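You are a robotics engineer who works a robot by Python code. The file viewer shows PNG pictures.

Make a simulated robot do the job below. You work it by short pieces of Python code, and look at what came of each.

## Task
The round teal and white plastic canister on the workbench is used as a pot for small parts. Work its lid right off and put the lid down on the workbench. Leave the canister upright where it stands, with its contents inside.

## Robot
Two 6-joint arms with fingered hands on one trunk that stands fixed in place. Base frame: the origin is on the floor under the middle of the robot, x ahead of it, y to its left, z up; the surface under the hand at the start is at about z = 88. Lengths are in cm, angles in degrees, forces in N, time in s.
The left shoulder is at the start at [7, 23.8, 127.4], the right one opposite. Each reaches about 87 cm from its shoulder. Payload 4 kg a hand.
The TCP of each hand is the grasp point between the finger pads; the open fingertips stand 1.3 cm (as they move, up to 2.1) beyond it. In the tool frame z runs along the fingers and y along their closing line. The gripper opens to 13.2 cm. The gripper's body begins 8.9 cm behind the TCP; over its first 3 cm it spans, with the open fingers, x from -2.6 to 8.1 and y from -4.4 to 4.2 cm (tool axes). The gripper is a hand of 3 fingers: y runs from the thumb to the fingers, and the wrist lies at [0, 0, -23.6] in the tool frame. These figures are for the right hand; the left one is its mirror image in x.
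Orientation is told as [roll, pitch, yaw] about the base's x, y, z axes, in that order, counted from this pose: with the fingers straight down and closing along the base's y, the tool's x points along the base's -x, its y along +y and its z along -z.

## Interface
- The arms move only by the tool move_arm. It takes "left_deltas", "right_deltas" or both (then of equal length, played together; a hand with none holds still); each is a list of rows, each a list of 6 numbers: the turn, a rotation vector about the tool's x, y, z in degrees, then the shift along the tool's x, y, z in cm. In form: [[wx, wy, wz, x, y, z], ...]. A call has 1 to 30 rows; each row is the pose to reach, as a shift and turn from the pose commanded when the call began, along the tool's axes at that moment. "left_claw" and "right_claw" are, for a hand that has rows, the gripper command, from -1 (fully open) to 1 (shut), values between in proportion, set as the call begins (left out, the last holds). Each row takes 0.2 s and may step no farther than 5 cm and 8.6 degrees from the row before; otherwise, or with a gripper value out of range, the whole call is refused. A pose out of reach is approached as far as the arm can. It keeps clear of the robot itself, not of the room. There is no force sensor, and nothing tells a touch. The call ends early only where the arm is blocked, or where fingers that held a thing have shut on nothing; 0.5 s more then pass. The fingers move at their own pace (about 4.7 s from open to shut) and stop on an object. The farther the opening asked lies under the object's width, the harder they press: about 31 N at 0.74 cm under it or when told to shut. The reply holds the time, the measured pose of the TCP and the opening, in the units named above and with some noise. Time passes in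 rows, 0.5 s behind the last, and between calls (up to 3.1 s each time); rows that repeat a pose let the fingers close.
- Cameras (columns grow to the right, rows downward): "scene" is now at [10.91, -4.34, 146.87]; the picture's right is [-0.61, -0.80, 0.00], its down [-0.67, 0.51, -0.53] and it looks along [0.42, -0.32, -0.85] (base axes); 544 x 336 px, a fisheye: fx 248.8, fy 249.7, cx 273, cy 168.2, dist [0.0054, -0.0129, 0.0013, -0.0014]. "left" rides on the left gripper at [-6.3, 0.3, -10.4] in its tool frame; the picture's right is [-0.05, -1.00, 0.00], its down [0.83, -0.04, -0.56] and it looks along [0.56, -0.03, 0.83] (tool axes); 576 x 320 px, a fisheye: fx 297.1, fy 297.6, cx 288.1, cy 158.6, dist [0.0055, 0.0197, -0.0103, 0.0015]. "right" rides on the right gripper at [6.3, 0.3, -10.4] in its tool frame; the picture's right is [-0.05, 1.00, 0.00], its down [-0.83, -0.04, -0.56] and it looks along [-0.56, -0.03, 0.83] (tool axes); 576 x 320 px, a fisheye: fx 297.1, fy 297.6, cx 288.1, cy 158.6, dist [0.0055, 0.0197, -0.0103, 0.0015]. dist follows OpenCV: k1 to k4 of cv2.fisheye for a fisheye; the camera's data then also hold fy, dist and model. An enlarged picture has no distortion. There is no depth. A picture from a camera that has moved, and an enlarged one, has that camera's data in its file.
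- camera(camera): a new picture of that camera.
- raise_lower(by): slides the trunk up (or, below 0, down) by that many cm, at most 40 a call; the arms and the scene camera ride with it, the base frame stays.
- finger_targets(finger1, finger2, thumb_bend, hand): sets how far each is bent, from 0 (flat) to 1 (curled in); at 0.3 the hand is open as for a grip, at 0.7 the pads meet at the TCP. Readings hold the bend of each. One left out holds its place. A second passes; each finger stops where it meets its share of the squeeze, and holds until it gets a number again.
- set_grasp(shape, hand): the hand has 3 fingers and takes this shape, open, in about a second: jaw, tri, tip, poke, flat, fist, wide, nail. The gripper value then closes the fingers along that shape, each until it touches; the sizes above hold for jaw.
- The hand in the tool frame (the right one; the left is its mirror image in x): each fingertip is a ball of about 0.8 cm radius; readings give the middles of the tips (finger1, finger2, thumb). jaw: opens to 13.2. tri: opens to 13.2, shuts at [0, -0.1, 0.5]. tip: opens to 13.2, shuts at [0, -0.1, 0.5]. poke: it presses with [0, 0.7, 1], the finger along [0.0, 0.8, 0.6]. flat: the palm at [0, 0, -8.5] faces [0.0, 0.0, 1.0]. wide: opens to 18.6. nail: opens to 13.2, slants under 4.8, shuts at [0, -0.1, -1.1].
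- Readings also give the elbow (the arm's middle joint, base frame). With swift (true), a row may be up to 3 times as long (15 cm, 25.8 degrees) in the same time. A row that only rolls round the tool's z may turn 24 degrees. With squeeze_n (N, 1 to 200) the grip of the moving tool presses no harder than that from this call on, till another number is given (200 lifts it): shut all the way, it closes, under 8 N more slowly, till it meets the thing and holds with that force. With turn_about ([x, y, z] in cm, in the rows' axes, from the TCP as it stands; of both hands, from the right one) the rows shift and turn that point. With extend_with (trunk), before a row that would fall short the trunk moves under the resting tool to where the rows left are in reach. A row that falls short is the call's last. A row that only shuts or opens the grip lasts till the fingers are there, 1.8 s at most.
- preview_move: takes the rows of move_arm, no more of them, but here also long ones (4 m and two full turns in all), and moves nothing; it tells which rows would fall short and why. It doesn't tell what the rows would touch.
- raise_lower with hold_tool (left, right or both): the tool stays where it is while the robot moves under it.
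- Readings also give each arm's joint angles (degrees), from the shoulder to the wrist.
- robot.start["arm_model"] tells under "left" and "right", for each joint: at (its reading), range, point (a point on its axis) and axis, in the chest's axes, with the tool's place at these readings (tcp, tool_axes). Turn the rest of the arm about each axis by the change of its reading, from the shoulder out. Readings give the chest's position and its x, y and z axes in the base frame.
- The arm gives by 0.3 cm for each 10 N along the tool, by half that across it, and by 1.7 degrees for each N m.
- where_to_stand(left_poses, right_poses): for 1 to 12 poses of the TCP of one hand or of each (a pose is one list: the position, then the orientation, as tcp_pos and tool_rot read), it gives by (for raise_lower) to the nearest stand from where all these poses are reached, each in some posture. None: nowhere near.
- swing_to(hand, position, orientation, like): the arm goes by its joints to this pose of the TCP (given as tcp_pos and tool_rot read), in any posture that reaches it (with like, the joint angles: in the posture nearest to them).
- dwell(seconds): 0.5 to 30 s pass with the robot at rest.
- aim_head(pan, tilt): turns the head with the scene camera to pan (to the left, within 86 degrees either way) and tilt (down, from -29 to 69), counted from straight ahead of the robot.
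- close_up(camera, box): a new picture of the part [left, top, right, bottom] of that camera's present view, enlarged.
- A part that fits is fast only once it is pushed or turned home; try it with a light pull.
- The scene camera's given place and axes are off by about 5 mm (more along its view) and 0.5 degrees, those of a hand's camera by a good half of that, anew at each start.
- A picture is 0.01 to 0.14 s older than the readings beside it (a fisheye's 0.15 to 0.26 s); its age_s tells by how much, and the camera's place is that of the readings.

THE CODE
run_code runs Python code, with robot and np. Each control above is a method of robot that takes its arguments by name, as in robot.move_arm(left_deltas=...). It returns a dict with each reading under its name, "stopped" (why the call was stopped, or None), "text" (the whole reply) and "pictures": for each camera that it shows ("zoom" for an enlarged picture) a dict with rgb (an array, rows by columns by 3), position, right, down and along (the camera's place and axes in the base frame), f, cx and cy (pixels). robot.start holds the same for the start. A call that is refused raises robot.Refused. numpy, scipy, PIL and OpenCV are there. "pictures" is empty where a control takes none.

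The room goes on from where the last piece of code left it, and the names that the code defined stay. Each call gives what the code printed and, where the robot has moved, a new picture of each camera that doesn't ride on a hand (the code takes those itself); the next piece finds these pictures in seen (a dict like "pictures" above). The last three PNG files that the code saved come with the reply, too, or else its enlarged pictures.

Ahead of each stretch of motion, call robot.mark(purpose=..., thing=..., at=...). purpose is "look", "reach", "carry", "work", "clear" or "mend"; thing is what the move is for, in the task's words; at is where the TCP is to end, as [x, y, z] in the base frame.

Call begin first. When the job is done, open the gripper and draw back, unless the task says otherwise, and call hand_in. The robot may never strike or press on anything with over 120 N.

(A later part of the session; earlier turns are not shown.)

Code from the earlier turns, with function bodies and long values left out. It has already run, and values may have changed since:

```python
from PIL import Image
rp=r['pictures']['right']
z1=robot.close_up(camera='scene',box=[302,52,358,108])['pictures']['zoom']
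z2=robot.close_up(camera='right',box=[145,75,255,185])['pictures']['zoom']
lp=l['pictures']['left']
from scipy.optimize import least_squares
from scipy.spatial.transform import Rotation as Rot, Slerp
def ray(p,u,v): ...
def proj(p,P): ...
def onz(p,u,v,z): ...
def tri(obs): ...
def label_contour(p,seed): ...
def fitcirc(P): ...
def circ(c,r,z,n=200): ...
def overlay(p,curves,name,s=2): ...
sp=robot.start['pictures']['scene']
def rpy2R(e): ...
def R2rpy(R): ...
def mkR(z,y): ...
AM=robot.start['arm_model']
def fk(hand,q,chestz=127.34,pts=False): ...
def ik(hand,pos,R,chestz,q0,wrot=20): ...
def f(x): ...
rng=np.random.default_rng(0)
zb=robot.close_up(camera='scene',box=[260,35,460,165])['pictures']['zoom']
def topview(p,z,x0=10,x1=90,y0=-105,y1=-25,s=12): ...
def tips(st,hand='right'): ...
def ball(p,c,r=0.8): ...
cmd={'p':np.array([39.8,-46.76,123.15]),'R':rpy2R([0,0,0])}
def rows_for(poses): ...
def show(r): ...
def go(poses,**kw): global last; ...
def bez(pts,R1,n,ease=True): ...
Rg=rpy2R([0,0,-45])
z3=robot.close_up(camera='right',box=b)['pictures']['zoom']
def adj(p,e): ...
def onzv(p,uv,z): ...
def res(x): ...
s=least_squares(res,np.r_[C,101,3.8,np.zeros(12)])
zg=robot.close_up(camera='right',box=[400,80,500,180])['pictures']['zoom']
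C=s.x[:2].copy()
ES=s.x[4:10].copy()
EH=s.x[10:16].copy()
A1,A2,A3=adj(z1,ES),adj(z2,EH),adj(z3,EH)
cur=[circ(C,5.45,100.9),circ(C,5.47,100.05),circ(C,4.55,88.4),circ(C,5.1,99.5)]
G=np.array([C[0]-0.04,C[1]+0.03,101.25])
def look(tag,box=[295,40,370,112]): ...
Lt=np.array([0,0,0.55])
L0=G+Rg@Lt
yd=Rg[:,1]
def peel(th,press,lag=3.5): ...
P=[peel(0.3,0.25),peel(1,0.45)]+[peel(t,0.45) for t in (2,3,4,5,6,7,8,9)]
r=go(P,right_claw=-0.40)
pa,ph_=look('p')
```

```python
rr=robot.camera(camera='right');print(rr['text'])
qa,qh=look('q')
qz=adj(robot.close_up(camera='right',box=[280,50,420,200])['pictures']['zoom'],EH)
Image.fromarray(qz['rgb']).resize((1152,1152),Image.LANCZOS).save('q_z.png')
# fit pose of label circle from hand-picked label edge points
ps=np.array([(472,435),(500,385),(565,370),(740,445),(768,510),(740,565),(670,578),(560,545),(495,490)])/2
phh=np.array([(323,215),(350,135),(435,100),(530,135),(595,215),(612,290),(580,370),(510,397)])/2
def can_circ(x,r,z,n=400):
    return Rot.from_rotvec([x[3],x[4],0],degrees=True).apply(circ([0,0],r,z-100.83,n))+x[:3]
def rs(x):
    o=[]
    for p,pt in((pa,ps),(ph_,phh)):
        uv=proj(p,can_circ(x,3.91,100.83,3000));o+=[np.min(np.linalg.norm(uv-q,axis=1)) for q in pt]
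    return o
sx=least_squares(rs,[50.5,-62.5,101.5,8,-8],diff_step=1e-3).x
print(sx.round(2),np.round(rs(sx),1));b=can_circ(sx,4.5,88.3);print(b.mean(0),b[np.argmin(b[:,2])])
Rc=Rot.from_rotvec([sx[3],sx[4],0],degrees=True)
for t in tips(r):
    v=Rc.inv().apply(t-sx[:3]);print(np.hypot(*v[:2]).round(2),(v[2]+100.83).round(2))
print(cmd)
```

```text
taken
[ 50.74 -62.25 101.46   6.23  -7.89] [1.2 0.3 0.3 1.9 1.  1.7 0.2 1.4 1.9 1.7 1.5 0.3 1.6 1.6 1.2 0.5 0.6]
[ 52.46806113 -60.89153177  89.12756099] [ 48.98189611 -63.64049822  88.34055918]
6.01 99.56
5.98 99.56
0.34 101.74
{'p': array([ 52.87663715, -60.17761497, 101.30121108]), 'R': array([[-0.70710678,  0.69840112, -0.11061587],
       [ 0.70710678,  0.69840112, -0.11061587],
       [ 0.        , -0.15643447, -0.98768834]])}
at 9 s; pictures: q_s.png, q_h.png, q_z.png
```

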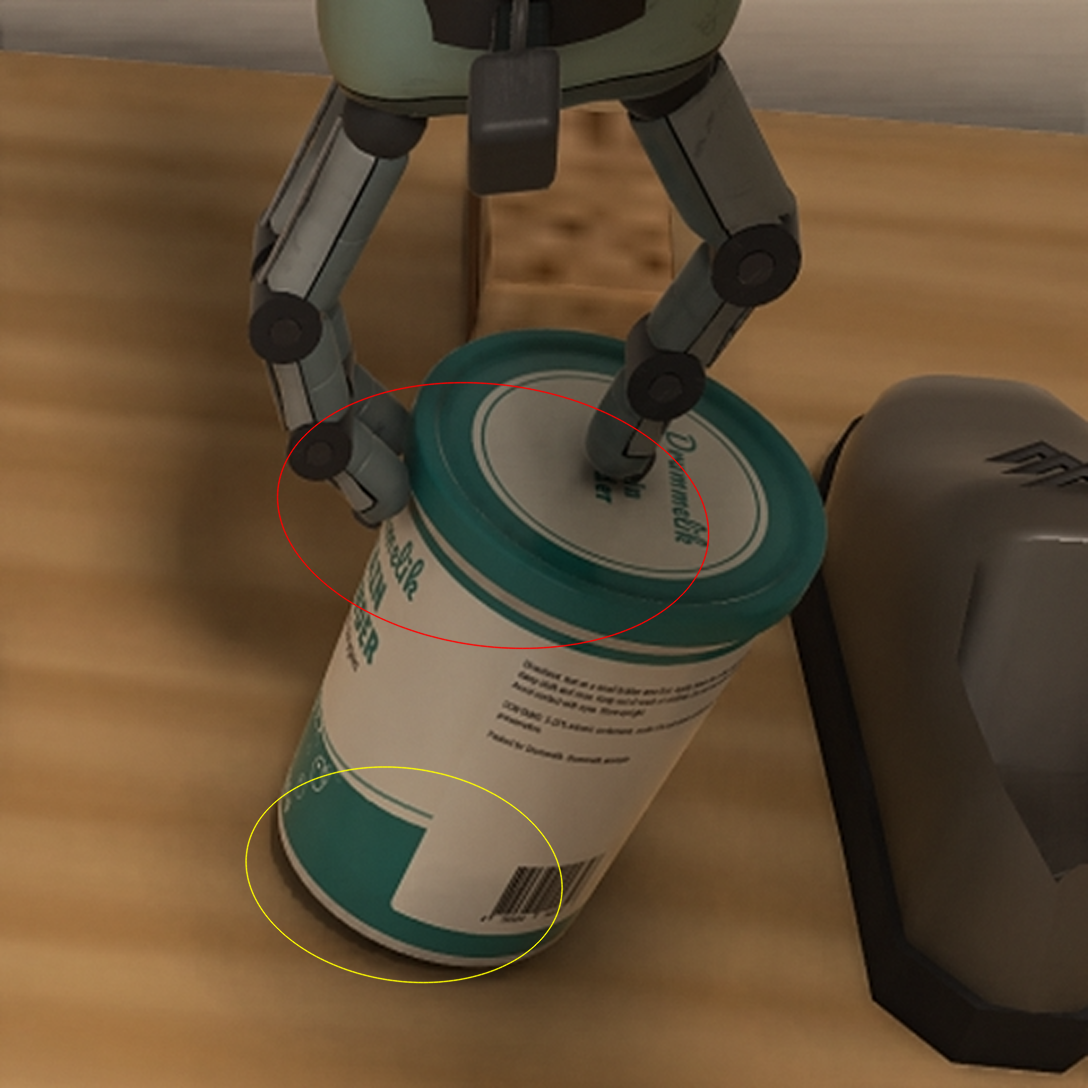

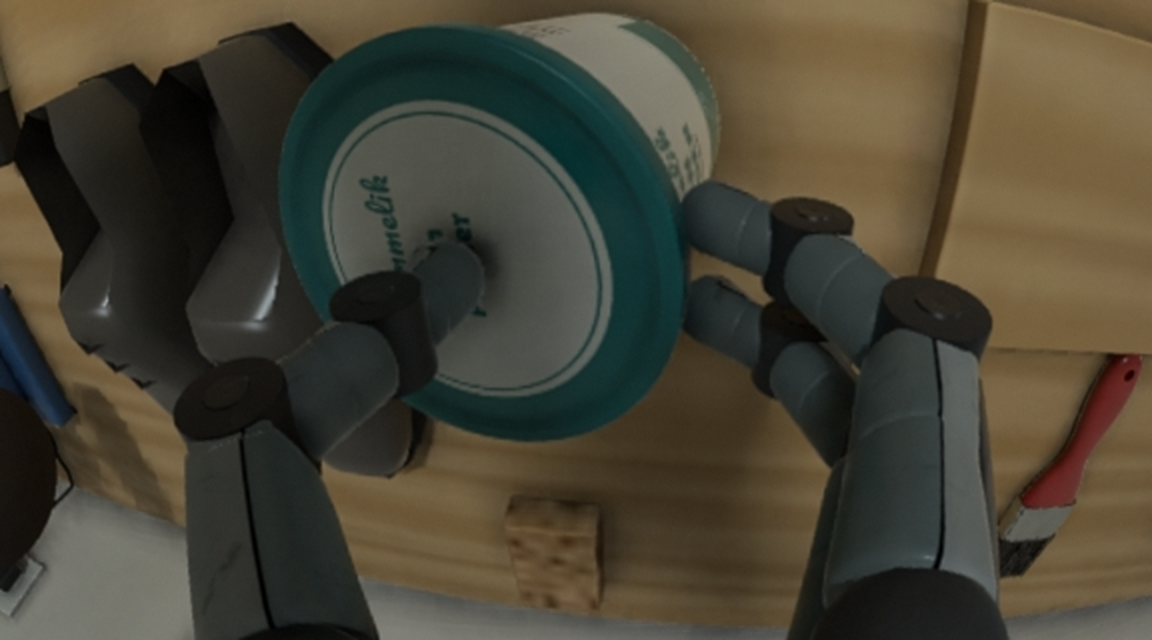

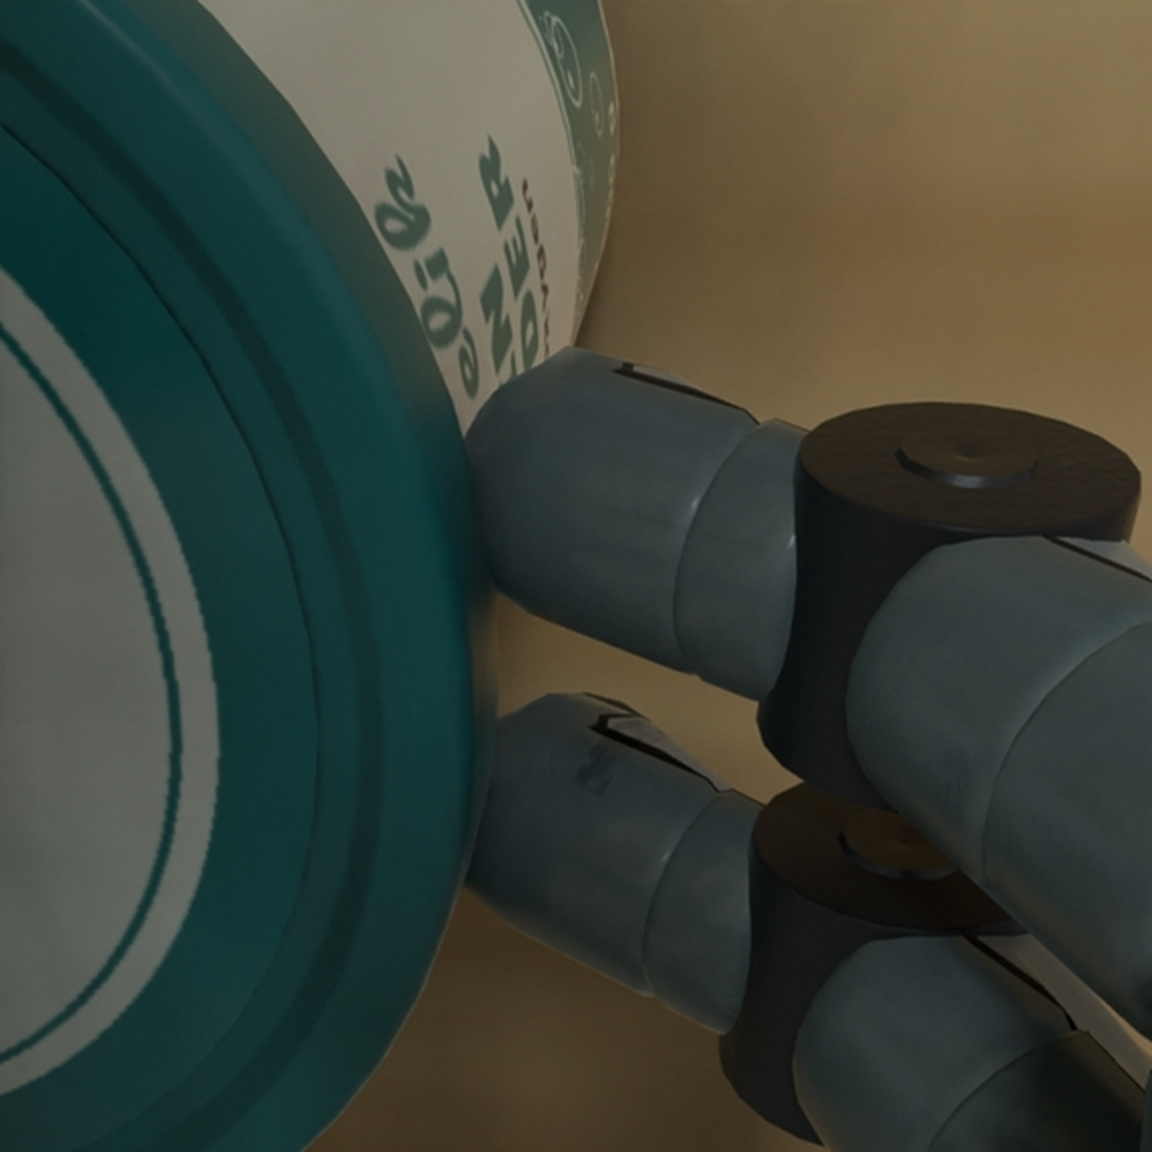

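```python
robot.mark(purpose='mend',thing='teal and white canister',at=[float(v) for v in cmd['p']])
r=robot.finger_targets(finger1=0.33,finger2=0.33,thumb_bend=0.68,hand='right');show(r);print(r['text'][:300])
ma,mh=look('m')
print(tips(r).round(2))
```

```text
{'stopped': None, 'time': 10.0, 'right_tcp_pos': [52.92, -60.09, 102.14], 'right_tool_rot': [-9.1, -0.3, -44.9], 'right_width': 6.67, 'right_bend': [0.33, 0.34, 0.68], 'right_fingertips': [[1.23, 6.83, 0.5], [-1.2, 6.79, 0.53], [0.0, -1.14, 0.36]], 'right_joint angles': [-57.5, 139.7, 0.0, 56.2, -32.6, 64.9, 115.1], 'chest position': [0.07, 0.06, 127.24]}
time: 10.0
left_tcp_pos: [41.12, 36.3, 116.07]
left_tool_rot: [0.1, 0.1, 0.0]
left_width: 13.2
left_shape: jaw
left_bend: [0.3, 0.3, 0.3]
left_fingertips: [[-1.2, 7.45, 0.53], [1.23, 7.41, 0.56], [0.08, -7.54, 0.46]]
left_joint angles: [-6.0, 142.1, 0.0, 117.4, -43.3, 62.9, -71.4]
left_elbow: [12.69
[[ 56.76 -54.51 100.56]
 [ 58.45 -56.25 100.55]
 [ 52.09 -60.93 101.96]]
at 10 s; pictures: scene, m_s.png, m_h.png
```

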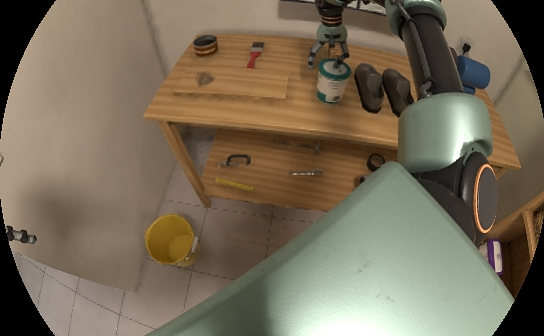

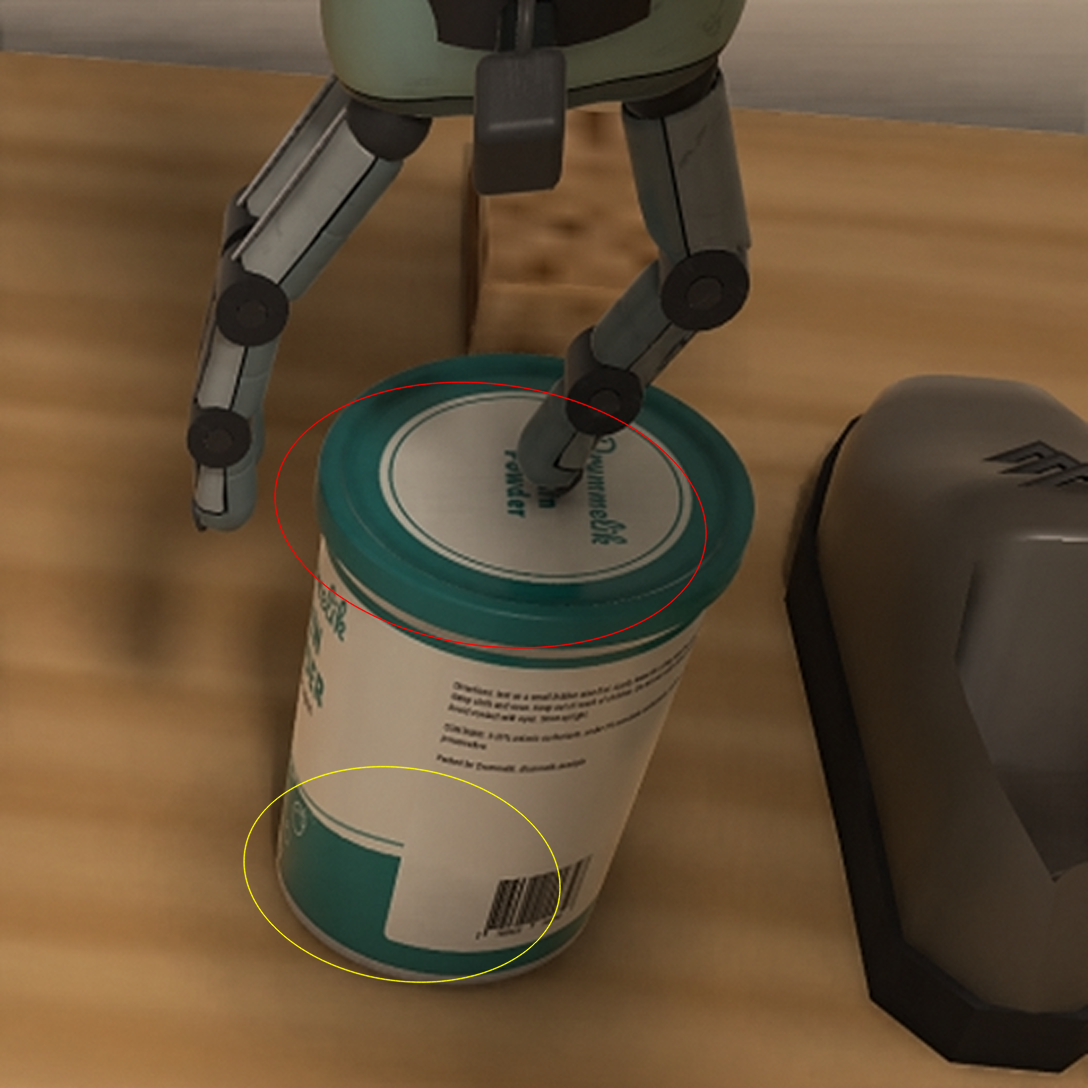

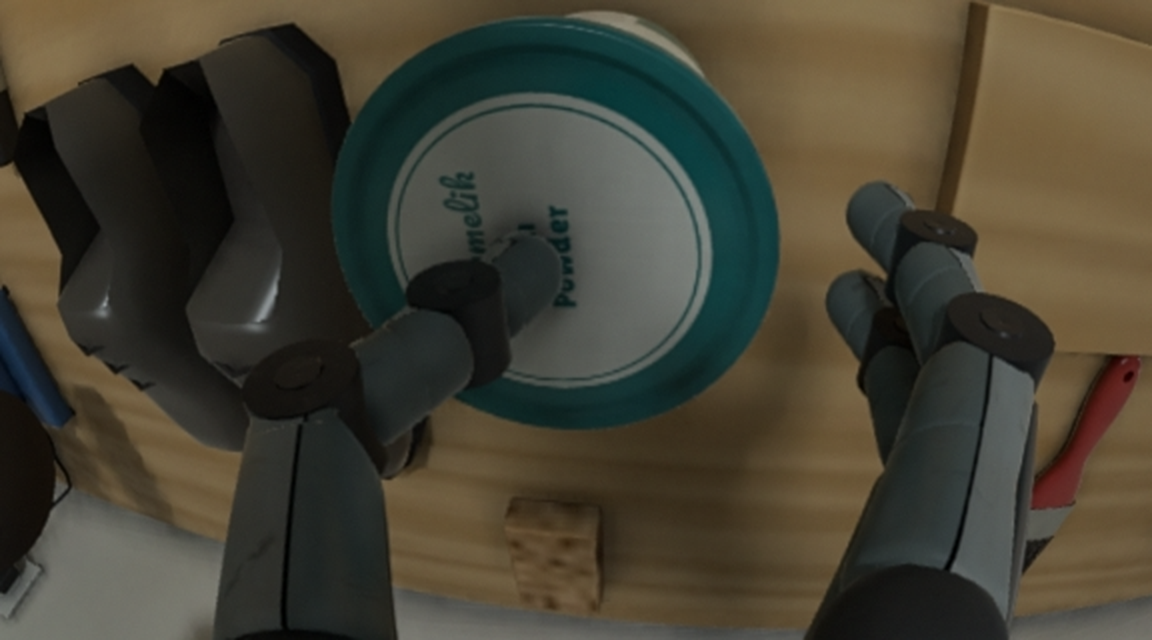

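```python
cm=label_contour(ma,(210,235));Cn,rl,_=fitcirc(onzv(ma,np.array([(380,462),(400,420),(470,392),(690,505),(665,558),(580,583),(480,567),(410,522)])/2,100.83));print(Cn,rl)
tgt=np.array([Cn[0],Cn[1],103.0])
robot.mark(purpose='mend',thing='lid of the teal and white canister',at=[float(v) for v in tgt])
r=go(bez([cmd['p']+[0,0,1.9],cmd['p']+[0,0,1.9],tgt],Rg,4))
r2=robot.set_grasp(shape='jaw',hand='right');show(r2)
na,nh=look('n')
print(cmd['p'],tips(r2).round(2))
```

```text
[ 52.1928933  -61.15148335] 3.9851564155844583
{'stopped': None, 'time': 11.4, 'right_tcp_pos': [52.05, -61.26, 103.08], 'right_tool_rot': [-0.1, 0.1, -44.9], 'right_width': 6.89, 'right_bend': [0.33, 0.33, 0.68], 'right_fingertips': [[1.23, 6.83, 0.5], [-1.2, 6.88, 0.54], [0.01, -1.47, 0.56]], 'right_joint angles': [-51.2, 132.9, 0.0, 58.7, -30.8, 63.4, 109.7], 'chest position': [0.26, -0.15, 127.43]}
{'stopped': None, 'time': 12.3, 'right_tcp_pos': [52.1, -61.26, 103.06], 'right_tool_rot': [-0.1, 0.1, -44.9], 'right_width': 13.12, 'right_bend': [0.3, 0.3, 0.31], 'right_fingertips': [[1.19, 7.3, 0.48], [-1.18, 7.4, 0.49], [0.06, -7.29, 0.49]], 'right_joint angles': [-51.4, 133.0, 0.0, 58.6, -30.6, 63.4, 109.7], 'chest position': [0.25, -0.17, 127.43]}
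[ 52.1928933  -61.15148335 103.        ] [[ 56.41 -55.25 102.57]
 [ 58.16 -56.85 102.56]
 [ 46.91 -66.38 102.58]]
at 12 s; pictures: scene, n_s.png, n_h.png
```

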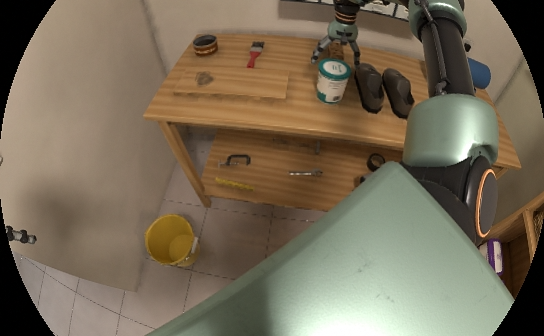

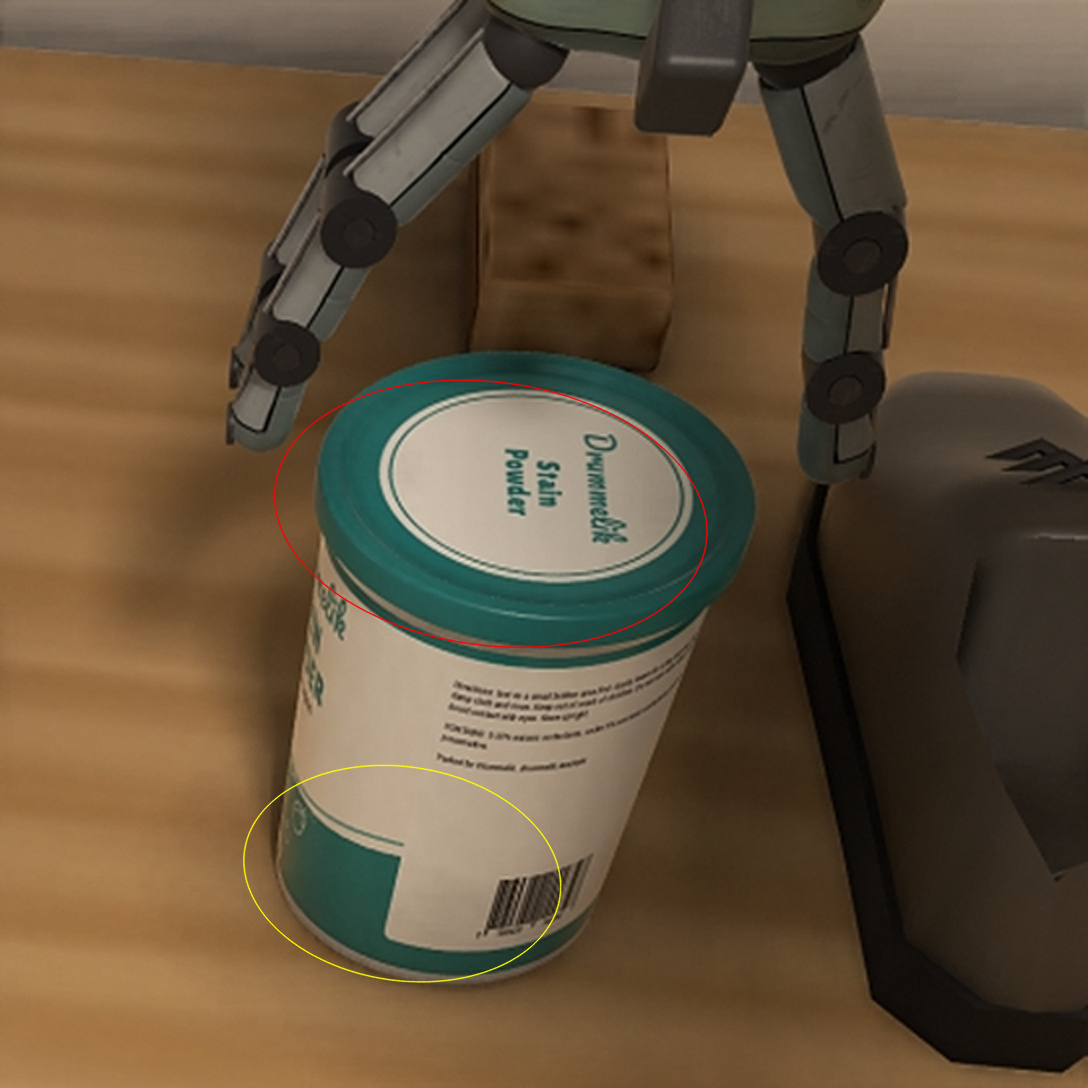

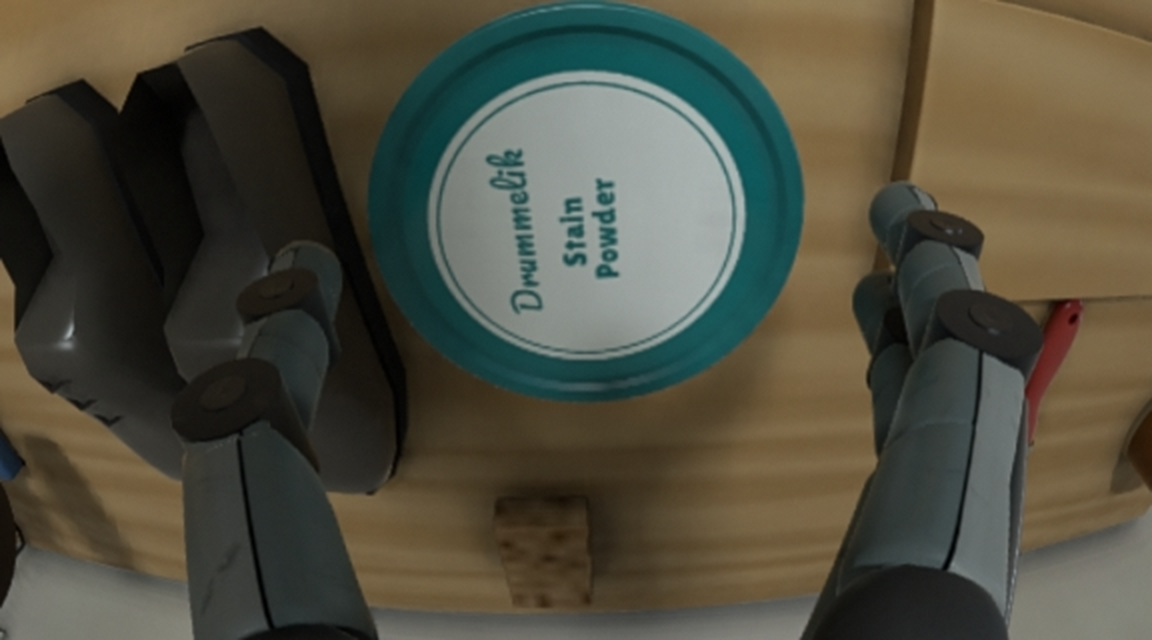

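```python
C0=C.copy()
zc=adj(robot.close_up(camera='right',box=[184,0,404,205])['pictures']['zoom'],EH)
f1=fitcirc(onzv(zc,label_contour(zc,(380,330)),100.83));f2=fitcirc(onzv(na,label_contour(na,(220,235)),100.83));print(f1,f2)
C=(f1[0]+f2[0])/2
G=np.array([C[0]+0.03,C[1]+0.05,100.4])
robot.mark(purpose='reach',thing='lid of the teal and white canister',at=[float(v) for v in G])
r=go(bez([G+[0,0,1],G],Rg,3),right_claw=-0.9)
r=go([(G,Rg)],right_claw=1,squeeze_n=30)
g2=r;g2h=adj(robot.camera(camera='right')['pictures']['right'],EH)
robot.mark(purpose='work',thing='lid of the teal and white canister',at=[float(v) for v in G+[0,0,1.2]])
r=go([(G+[0,0,d],Rg) for d in (0.2,0.4,0.6,0.8,1.0,1.2)])
ta,th=look('t')
```

```text
(array([ 52.15244782, -61.0239582 ]), np.float64(3.8753391141103535), np.float64(0.007983913635615509)) (array([ 52.180186  , -61.01469245]), np.float64(3.8998990061894796), np.float64(0.019309467955515212))
{'stopped': None, 'time': 14.1, 'right_tcp_pos': [52.0, -60.78, 100.46], 'right_tool_rot': [-0.1, 0.1, -44.9], 'right_width': 12.58, 'right_bend': [0.32, 0.32, 0.32], 'right_fingertips': [[1.26, 7.04, 0.57], [-1.17, 7.09, 0.59], [-0.01, -7.2, 0.4]], 'right_joint angles': [-54.3, 133.1, 0.0, 59.3, -29.3, 60.2, 109.5], 'chest position': [0.26, -0.17, 127.43]}
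{'stopped': None, 'time': 16.4, 'right_tcp_pos': [51.97, -60.74, 100.47], 'right_tool_rot': [-0.1, 0.0, -45.0], 'right_width': 10.29, 'right_bend': [0.39, 0.38, 0.4], 'right_fingertips': [[1.18, 5.99, 0.48], [-1.19, 6.12, 0.58], [-0.01, -5.92, 0.49]], 'right_joint angles': [-54.3, 133.1, 0.0, 59.3, -29.4, 60.2, 109.6], 'chest position': [0.24, -0.14, 127.43]}
{'stopped': None, 'time': 18.7, 'right_tcp_pos': [52.04, -60.87, 101.81], 'right_tool_rot': [-0.1, -0.1, -45.0], 'right_width': 10.28, 'right_bend': [0.39, 0.38, 0.4], 'right_fingertips': [[1.18, 5.99, 0.48], [-1.19, 6.12, 0.58], [-0.01, -5.92, 0.49]], 'right_joint angles': [-52.6, 133.0, 0.0, 59.5, -30.4, 61.6, 110.0], 'chest position': [0.34, -0.15, 127.29]}
at 19 s; pictures: scene, t_s.png, t_h.png
```

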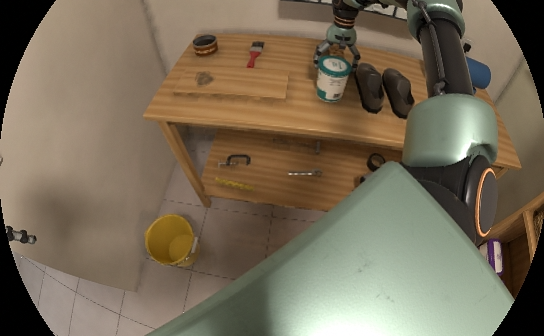

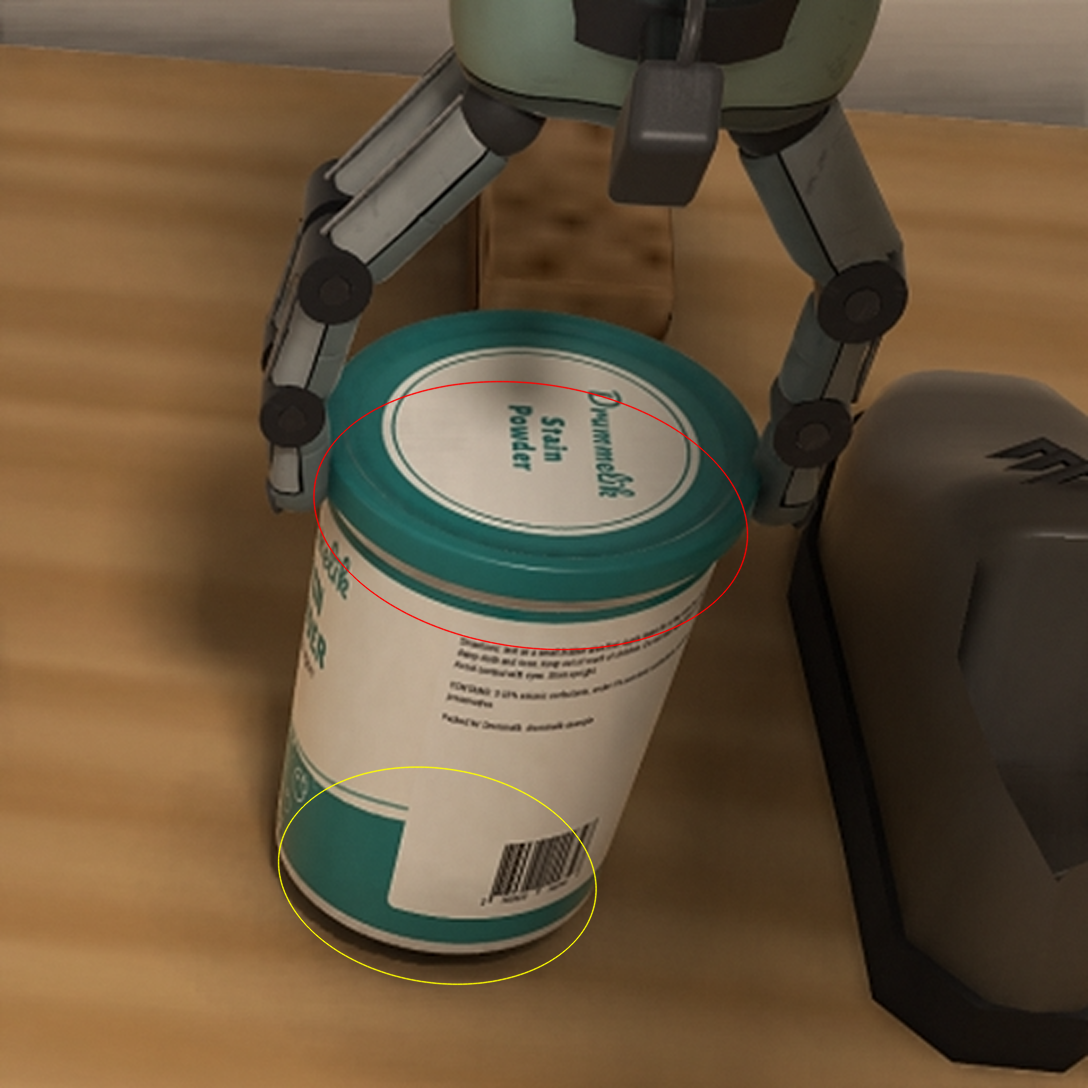

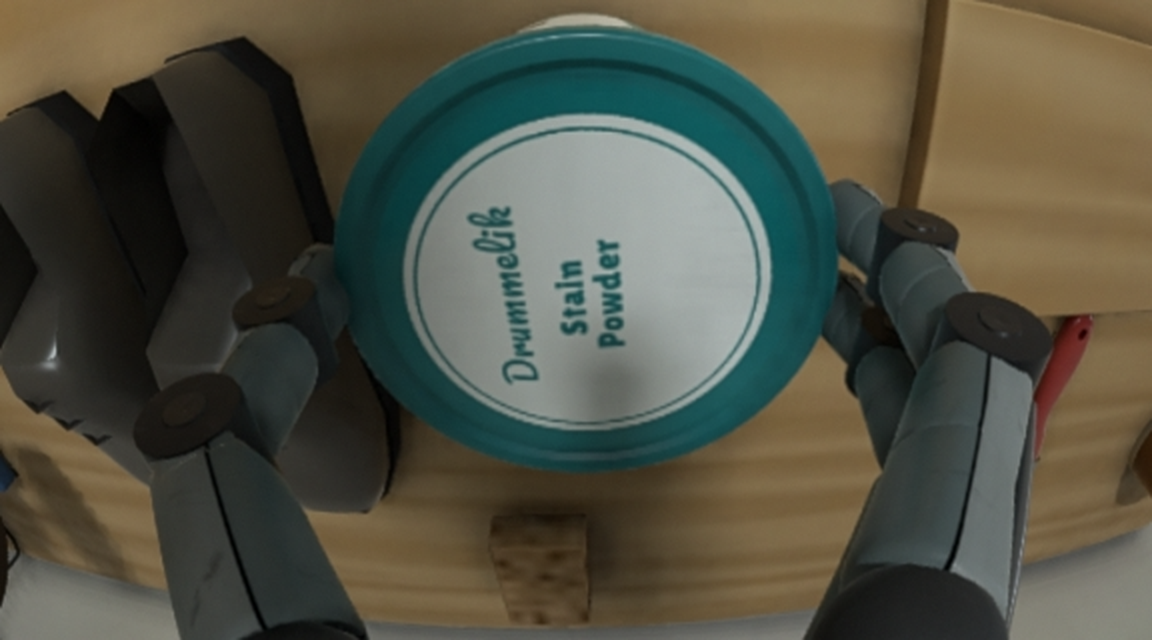

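```python
def rock(th,press,sh):
    return (G+yd*sh-[0,0,press],Rg@Rot.from_rotvec([th,0,0],degrees=True).as_matrix())
P=[rock(0,-0.6,0),rock(0,-0.1,0),rock(0,0.35,0),rock(-0.5,0.7,0.05)]+[rock(-t,min(0.95,0.75+0.04*t),0.08*t) for t in (1.5,3,4.5,6,7.5,9,10)]
robot.mark(purpose='work',thing='lid of the teal and white canister',at=[float(v) for v in P[-1][0]])
r=go(P);print(cmd['p'])
ka,kh=look('k')
print(tips(r).round(2))
```

```text
{'stopped': None, 'time': 21.3, 'right_tcp_pos': [52.66, -60.46, 99.74], 'right_tool_rot': [9.3, 0.2, -44.9], 'right_width': 10.16, 'right_bend': [0.4, 0.38, 0.4], 'right_fingertips': [[1.21, 5.77, 0.61], [-1.15, 6.0, 0.62], [0.04, -5.58, 0.35]], 'right_joint angles': [-53.8, 129.3, 0.0, 59.3, -21.3, 57.5, 102.2], 'chest position': [0.32, -0.09, 127.41]}
[ 52.76200233 -60.4036399   99.45      ]
[[ 55.89 -55.5  100.07]
 [ 57.73 -57.01 100.09]
 [ 48.78 -64.29  98.49]]
at 21 s; pictures: scene, k_s.png, k_h.png
```

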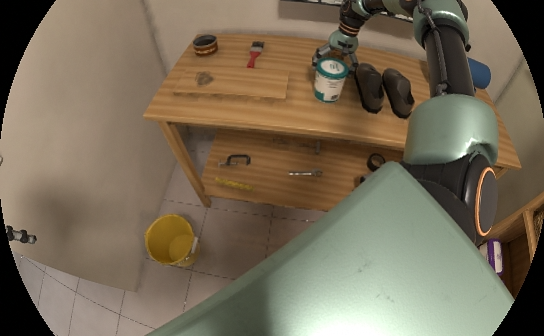

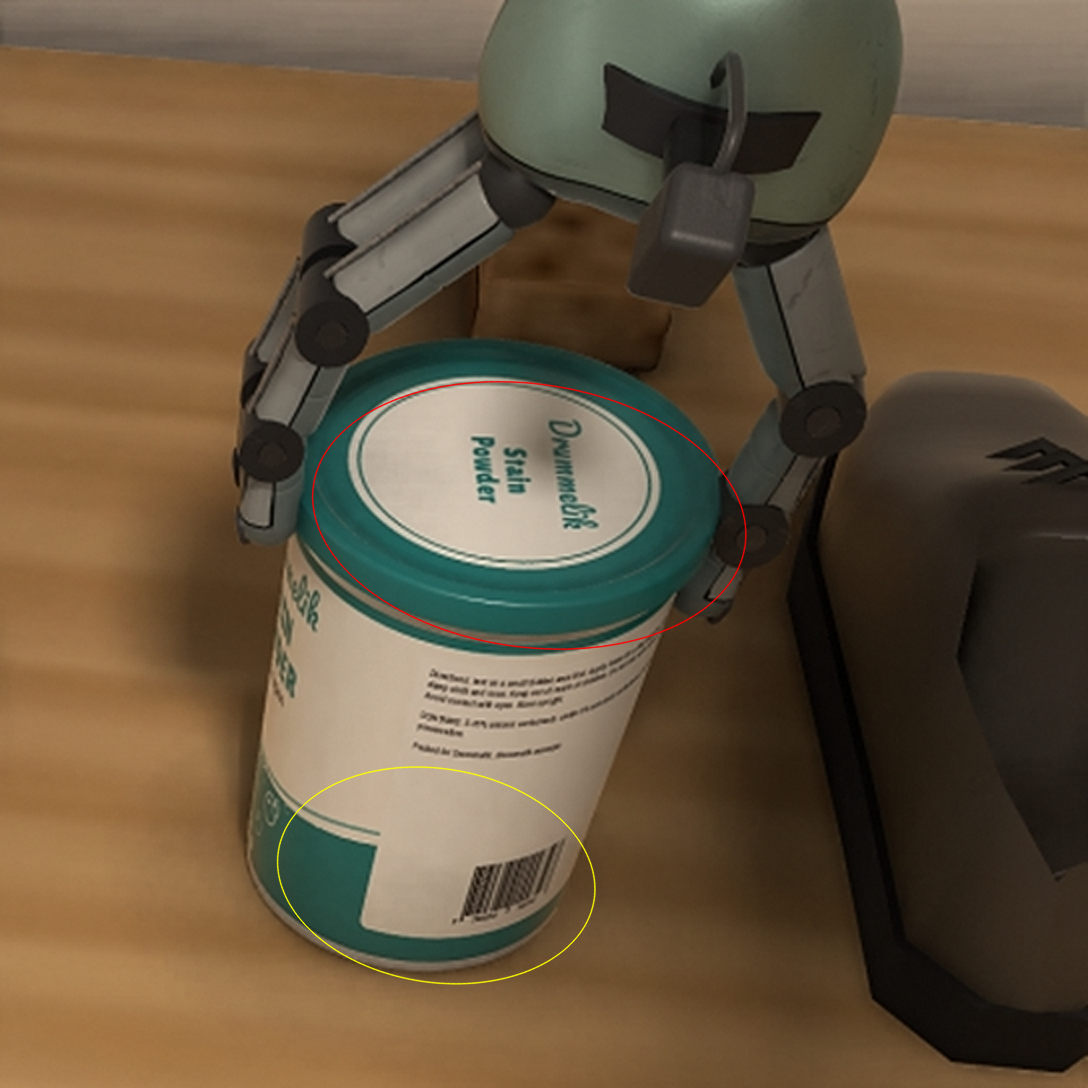

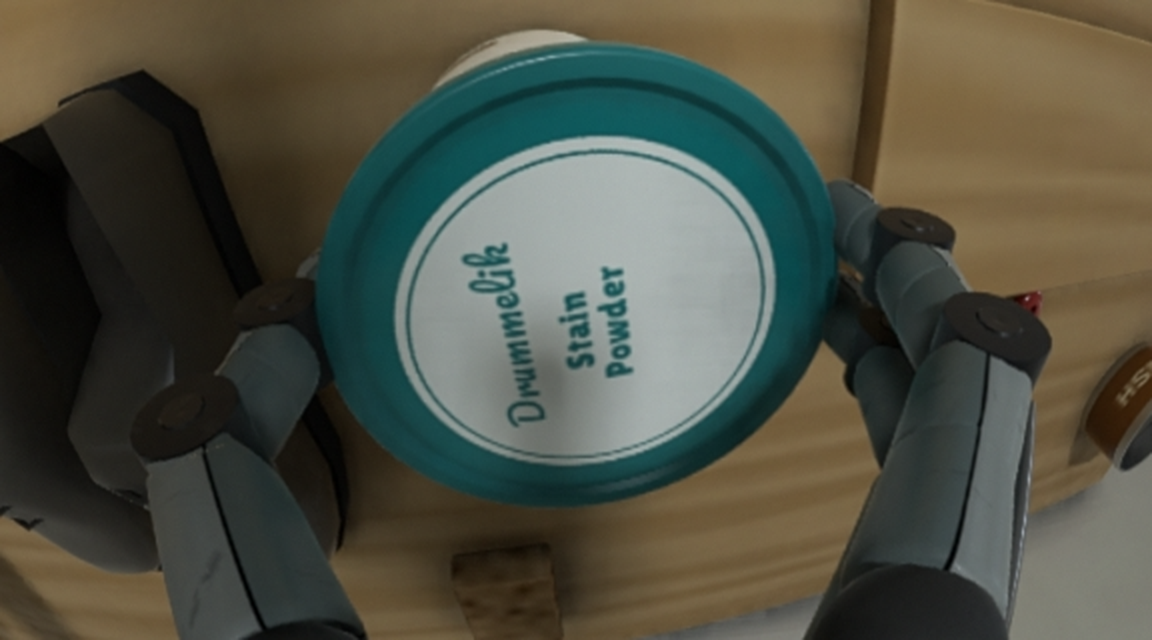

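```python
z5=adj(robot.close_up(camera='scene',box=[302,52,358,108])['pictures']['zoom'],ES)
Image.fromarray(np.hstack([z1['rgb'],z5['rgb']])).resize((1632,816),Image.LANCZOS).save('cmp.png')
z6=adj(robot.close_up(camera='right',box=[170,40,420,260])['pictures']['zoom'],EH)
def fitpose(views,x0):
    def f(x):
        Rc=Rot.from_rotvec([x[3],x[4],0],degrees=True).as_matrix();n=Rc[:,2];o=[]
        for p,cc in views:
            d=np.array([ray(p,u,v) for u,v in cc])
            P=p['position']+d*(((x[:3]-p['position'])@n)/(d@n))[:,None]
            o+=list(np.linalg.norm(P-x[:3],axis=1)-3.9)
        return o
    s=least_squares(f,x0);return s.x,np.std(s.fun)
print(fitpose([(z5,label_contour(z5,(220,170))[::15]),(z6,label_contour(z6,(380,290))[::25])],np.r_[C,100.8,0,0]),C0)
for n,(u,v) in dict(wall_corner=(410,875),wall_a=(530,500),wall_b=(0,750),bucket=(555,770),leg=(625,620)).items():
    print(n,onz(sp,u/3,v/3,0).round(0))
for n,(u,v) in dict(a=(170,195),b=(430,597),c=(680,463)).items():
    print('L',n,onz(lp,u/2,v/2,0).round(0))
```

```text
(array([ 5.28369283e+01, -6.05556652e+01,  1.00959930e+02,  3.59779119e-01,
       -1.80223671e-02]), np.float64(0.05595227024837298)) [ 52.83854491 -60.28570721]
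wall_corner [64. 62.  0.]
wall_a [128.  -5.   0.]
wall_b [173. 215.   0.]
bucket [66. 21.  0.]
leg [86. -9.  0.]
L a [ -4. 142.   0.]
L b [-185.   88.    0.]
L c [-91.  -4.  -0.]
at 21 s; pictures: cmp.png
```

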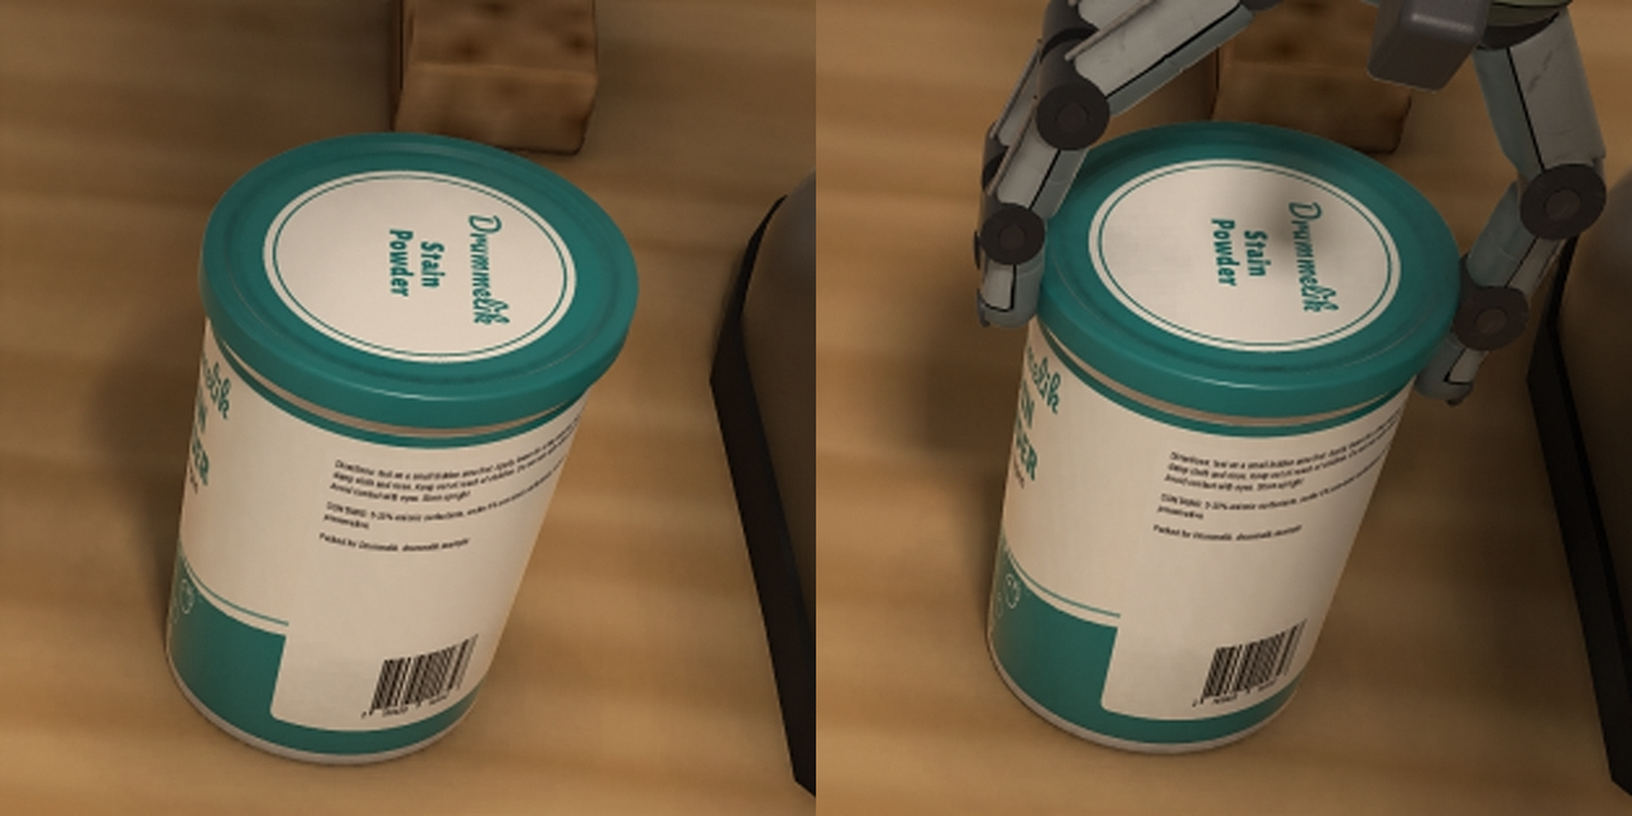

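```python
def allik(hand,pos,R,cz,n=14):
    rg=np.array(AM[hand]['range']);out=[]
    for k in range(n):
        q,e=ik(hand,np.array(pos,float),R,cz,rng.uniform(rg[:,0],rg[:,1]))
        if e<0.05 and not any(np.abs(q-o).max()<2 for o in out): out.append(q)
    return [list(o.round(0).astype(int).tolist()) for o in out]
def Lrot(yaw,sg=1,pitch=0):
    uu=np.array([np.cos(np.radians(yaw)),np.sin(np.radians(yaw))])
    return mkR(np.r_[uu*np.cos(np.radians(pitch)),-np.sin(np.radians(pitch))],sg*np.r_[-uu[1],uu[0],0])
print(Lrot(-75,1).round(2))
for cz in [127.4,140]:
    print('chest',cz)
    print(' can',allik('right',[52.8,-60.3,100],Rg,cz))
    print(' lidA',allik('right',[51,-47.3,89.6],Rg,cz))
    print(' lidB',allik('right',[40.5,-58,89.6],Rg,cz))
    print(' M right',allik('right',[50,-13,103],rpy2R([0,0,0]),cz))
    for sg in (1,-1): print(' M left',sg,allik('left',[50,-14,96],Lrot(-80,sg),cz))
```

```text
[[ 0.    0.97  0.26]
 [ 0.    0.26 -0.97]
 [-1.    0.   -0.  ]]
chest 127.4
 can [[48, 45, 0, 57, 31, -111, -69], [48, 45, 0, 57, -149, 111, 111], [-58, 135, 0, 57, -26, 60, 109], [-58, 135, 0, 57, 154, -60, -71]]
 lidA [[25, 37, 0, 82, 35, -109, -50], [-61, 143, 0, 82, -30, 36, 127], [25, 37, 0, 82, -145, 109, 130]]
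 lidB [[-4, 71, 0, 88, 71, -85, -47], [-42, 109, 0, 88, -69, 49, 132], [-4, 71, 0, 88, -109, 85, 133], [-42, 109, 0, 88, 111, -49, -48]]
 M right []
 M left 1 [[9, -21, 0, 81, 69, -77, 1]]
 M left -1 [[9, -21, 0, 81, -111, 77, 1]]
chest 140
 can [[41, 41, 0, 46, -151, 94, 108], [41, 41, 0, 46, 29, -94, -72]]
 lidA [[22, 30, 0, 66, 27, -91, -57]]
 lidB [[3, 50, 0, 72, 51, -82, -59], [3, 50, 0, 72, -129, 82, 121]]
 M right []
 M left 1 [[17, -15, 0, 48, -97, 71, 155], [17, -15, 0, 48, 83, -71, -25]]
 M left -1 [[17, -15, 0, 48, 83, -71, 155], [17, -15, 0, 48, -97, 71, -25]]
at 21 s; pictures: none, as the robot has not moved
```

```python
cab,e=tri([(adj(zb,ES),452/2,180/2),(adj(rp,EH),103/2,520/2)]);print('cabinet',cab,e,'n',(cab[0]-cab[1]-87.2)/2**.5)
cz=140.4
for M in [(52,-14),(54,-14),(54,-12),(56,-13)]:
  for z in (100,104):
    print(M,z,' R',allik('right',[*M,z],rpy2R([0,0,-45]),cz,8),' L',[allik('left',[M[0],M[1]-1.2,z-5.5],Lrot(yw,-1),cz,8) for yw in (-75,-85)])
qa_=np.array(last['right_joint angles']);qb_,e=ik('right',np.array([52.8,-60.5,108.5]),Rg,cz,[41,41,0,46,29,-94,-72]);print(qb_.round(0),e)
for t in np.linspace(0,1,9):
    p,R,P=fk('right',qa_+(qb_-qa_)*t,cz,True);print(p.round(0),'n %.0f'%((p[0]-p[1]-87.2)/2**.5),'elbow',P[3].round(0))
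```

```text
cabinet [ 65.58855791 -87.08070417 112.5670205 ] [0.2291126553037425, 0.2291126553037673] n 46.293759179261315
(52, -14) 100  R [[23, -16, 0, 90, 164, 114, 135], [23, -16, 0, 90, -16, -114, -45]]  L [[[22, -16, 0, 36, -91, 65, -34]], []]
(52, -14) 104  R []  L [[[15, -18, 0, 54, -99, 66, -22], [15, -18, 0, 54, 81, -66, 158]], [[26, -15, 0, 39, -98, 74, -25], [26, -15, 0, 39, 82, -74, 155]]]
(54, -14) 100  R [[27, -15, 0, 85, -14, -112, -44]]  L [[[31, -15, 0, 21, 94, -64, 139], [31, -15, 0, 21, -86, 64, -41]], []]
(54, -14) 104  R []  L [[[20, -17, 0, 47, 84, -65, 156], [20, -17, 0, 47, -96, 65, -24]], [[34, -14, 0, 25, -94, 73, -31], [34, -14, 0, 25, 86, -73, 149]]]
(54, -12) 100  R [[27, -18, 0, 84, -17, -111, -43]]  L [[[27, -13, 0, 28, -87, 66, -37]], []]
(54, -12) 104  R []  L [[[19, -15, 0, 49, 84, -66, 158], [19, -15, 0, 49, -96, 66, -22]], [[32, -13, 0, 30, -94, 75, -28], [31, -13, 0, 30, 86, -75, 152]]]
(56, -13) 100  R [[31, -15, 0, 79, -14, -110, -42]]  L [[], []]
(56, -13) 104  R []  L [[[25, -15, 0, 39, -93, 65, -26], [25, -15, 0, 39, 87, -65, 154]], []]
[  44.   44.    0.   54.   31. -106.  -70.] 5.2034744253190794e-14
[ 53. -60. 113.] n 18 elbow [ 25. -49. 150.]
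[ 59. -69. 122.] n 29 elbow [ 19. -52. 150.]
[ 60. -79. 130.] n 36 elbow [ 14. -54. 148.]
[ 54. -89. 135.] n 40 elbow [ 11. -56. 144.]
[ 47. -95. 132.] n 39 elbow [ 10. -56. 138.]
[ 42. -96. 124.] n 36 elbow [ 11. -55. 133.]
[ 42. -89. 114.] n 31 elbow [ 14. -53. 129.]
[ 47. -76. 108.] n 26 elbow [ 19. -50. 126.]
[ 53. -60. 108.] n 18 elbow [ 25. -46. 126.]
at 21 s; pictures: none, as the robot has not moved
```

```python
def meet(M,tilt,ryaw=-45,lyaw=-75,sg=-1,depth=5.8,fwd=0):
    T=Rot.from_euler('xy',[tilt,-fwd],degrees=True).as_matrix()
    RR=T@rpy2R([0,0,ryaw]);RL=T@Lrot(lyaw,sg)
    pl=np.array(M,float)+RR[:,2]*depth+RL[:,2]*1.2
    return RR,pl,RL
cz=127.4
for M,tilt in [((52,-15,88),20),((55,-15,90),20),((58,-15,92),20),((55,-13,90),22),((55,-11,90),25),((58,-17,92),18)]:
    for lyaw in (-70,-80):
        RR,pl,RL=meet(M,tilt,lyaw=lyaw)
        qr,er=ik('right',np.array(M,float),RR,cz,[25,0,0,80,-160,110,130]);ql,el=ik('left',pl,RL,cz,[20,-15,0,45,-95,65,-25])
        wr=robot.where_to_stand(right_poses=[list(map(float,M))+list(R2rpy(RR))]).get('by')
        wl=robot.where_to_stand(left_poses=[list(pl)+list(R2rpy(RL))]).get('by')
        print(M,tilt,lyaw,qr.round(0),round(er,2),wr,'|',pl.round(1),ql.round(0),round(el,2),wl)
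print(RL.round(2))
```

```text
(52, -15, 88) 20 -70 [  23.   -1.    0.   93. -159.  114.  144.] 0.0 0.0 | [ 52.4 -14.1  82.2] [   8.  -22.    0.   69. -127.   59.   -9.] 0.0 None
(52, -15, 88) 20 -80 [  23.   -1.    0.   93. -159.  114.  144.] 0.0 0.0 | [ 52.2 -14.1  82.1] [  16.  -19.    0.   61. -125.   68.   -8.] 0.0 -70.0
(55, -15, 90) 20 -70 [  29.   -1.    0.   87. -159.  114.  145.] 0.0 0.0 | [ 55.4 -14.1  84.2] [  14.  -21.    0.   66. -128.   59.   -6.] 0.0 -70.0
(55, -15, 90) 20 -80 [  29.   -1.    0.   87. -159.  114.  145.] 0.0 0.0 | [ 55.2 -14.1  84.1] [  22.  -18.    0.   57. -124.   67.   -6.] 0.0 -60.0
(58, -15, 92) 20 -70 [  36.   -1.    0.   79. -159.  114.  144.] 0.0 0.0 | [ 58.4 -14.1  86.2] [  19.  -20.    0.   62. -127.   59.   -3.] 0.0 -70.0
(58, -15, 92) 20 -80 [  36.   -1.    0.   79. -159.  114.  144.] 0.0 0.0 | [ 58.2 -14.1  86.1] [  28.  -17.    0.   51. -123.   67.   -5.] 0.0 -60.0
(55, -13, 90) 22 -70 [  29.   -3.    0.   86. -159.  113.  145.] 0.0 0.0 | [ 55.4 -11.9  84.2] [  13.  -19.    0.   70. -129.   62.   -4.] 0.0 -70.0
(55, -13, 90) 22 -80 [  29.   -3.    0.   86. -159.  113.  145.] 0.0 0.0 | [ 55.2 -11.9  84.2] [  20.  -16.    0.   61. -126.   70.   -4.] 0.0 -60.0
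(55, -11, 90) 25 -70 [  29.   -4.    0.   86. -157.  112.  146.] 0.0 0.0 | [55.4 -9.6 84.3] [  12.  -18.    0.   74. -132.   64.   -1.] 0.0 -60.0
(55, -11, 90) 25 -80 [  29.   -4.    0.   86. -157.  112.  146.] 0.0 0.0 | [55.2 -9.6 84.2] [  19.  -15.    0.   66. -129.   73.   -1.] 0.0 -50.0
(58, -17, 92) 18 -70 [  36.    1.    0.   80. -159.  115.  143.] 0.0 0.0 | [ 58.4 -16.3  86.1] [  21.  -22.    0.   58. -125.   57.   -6.] 0.0 -70.0
(58, -17, 92) 18 -80 [  36.    1.    0.   80. -159.  115.  143.] 0.0 0.0 | [ 58.2 -16.3  86.1] [  30.  -19.    0.   46. -120.   64.   -8.] 0.0 -60.0
[[ 0.   -0.98  0.17]
 [-0.31 -0.17 -0.94]
 [ 0.95 -0.05 -0.3 ]]
at 21 s; pictures: scene
```

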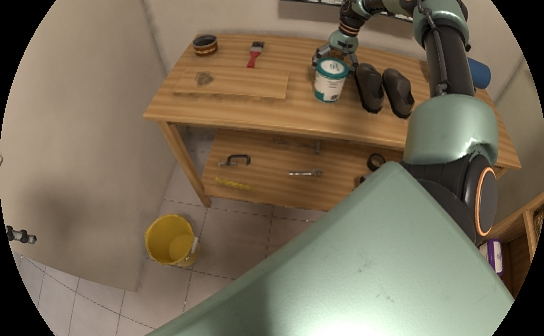

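```python
for q1 in [20,30,40,50,60,70,80,90]:
    row=[]
    for q2 in [0,-3,-6,-9,-12,-15,-18,-21]:
        p,R=fk('left',[q1,q2,0,35,-90,65,-25],127.4)
        row.append(robot.where_to_stand(left_poses=[list(p)+list(R2rpy(R))]).get('by'))
    print(q1,row)
```

```text
20 [-20.0, -20.0, -60.0, -70.0, None, None, None, None]
30 [-20.0, -20.0, -20.0, -50.0, -60.0, -70.0, -70.0, None]
40 [-30.0, -30.0, -30.0, -30.0, -30.0, -50.0, -50.0, None]
50 [-20.0, -20.0, -20.0, -20.0, -20.0, -20.0, -30.0, None]
60 [None, None, None, None, None, None, None, None]
70 [None, None, None, None, None, None, None, None]
80 [None, None, None, None, None, None, None, None]
90 [20.0, 20.0, 20.0, 20.0, 20.0, 20.0, 20.0, None]
at 21 s; pictures: scene
```

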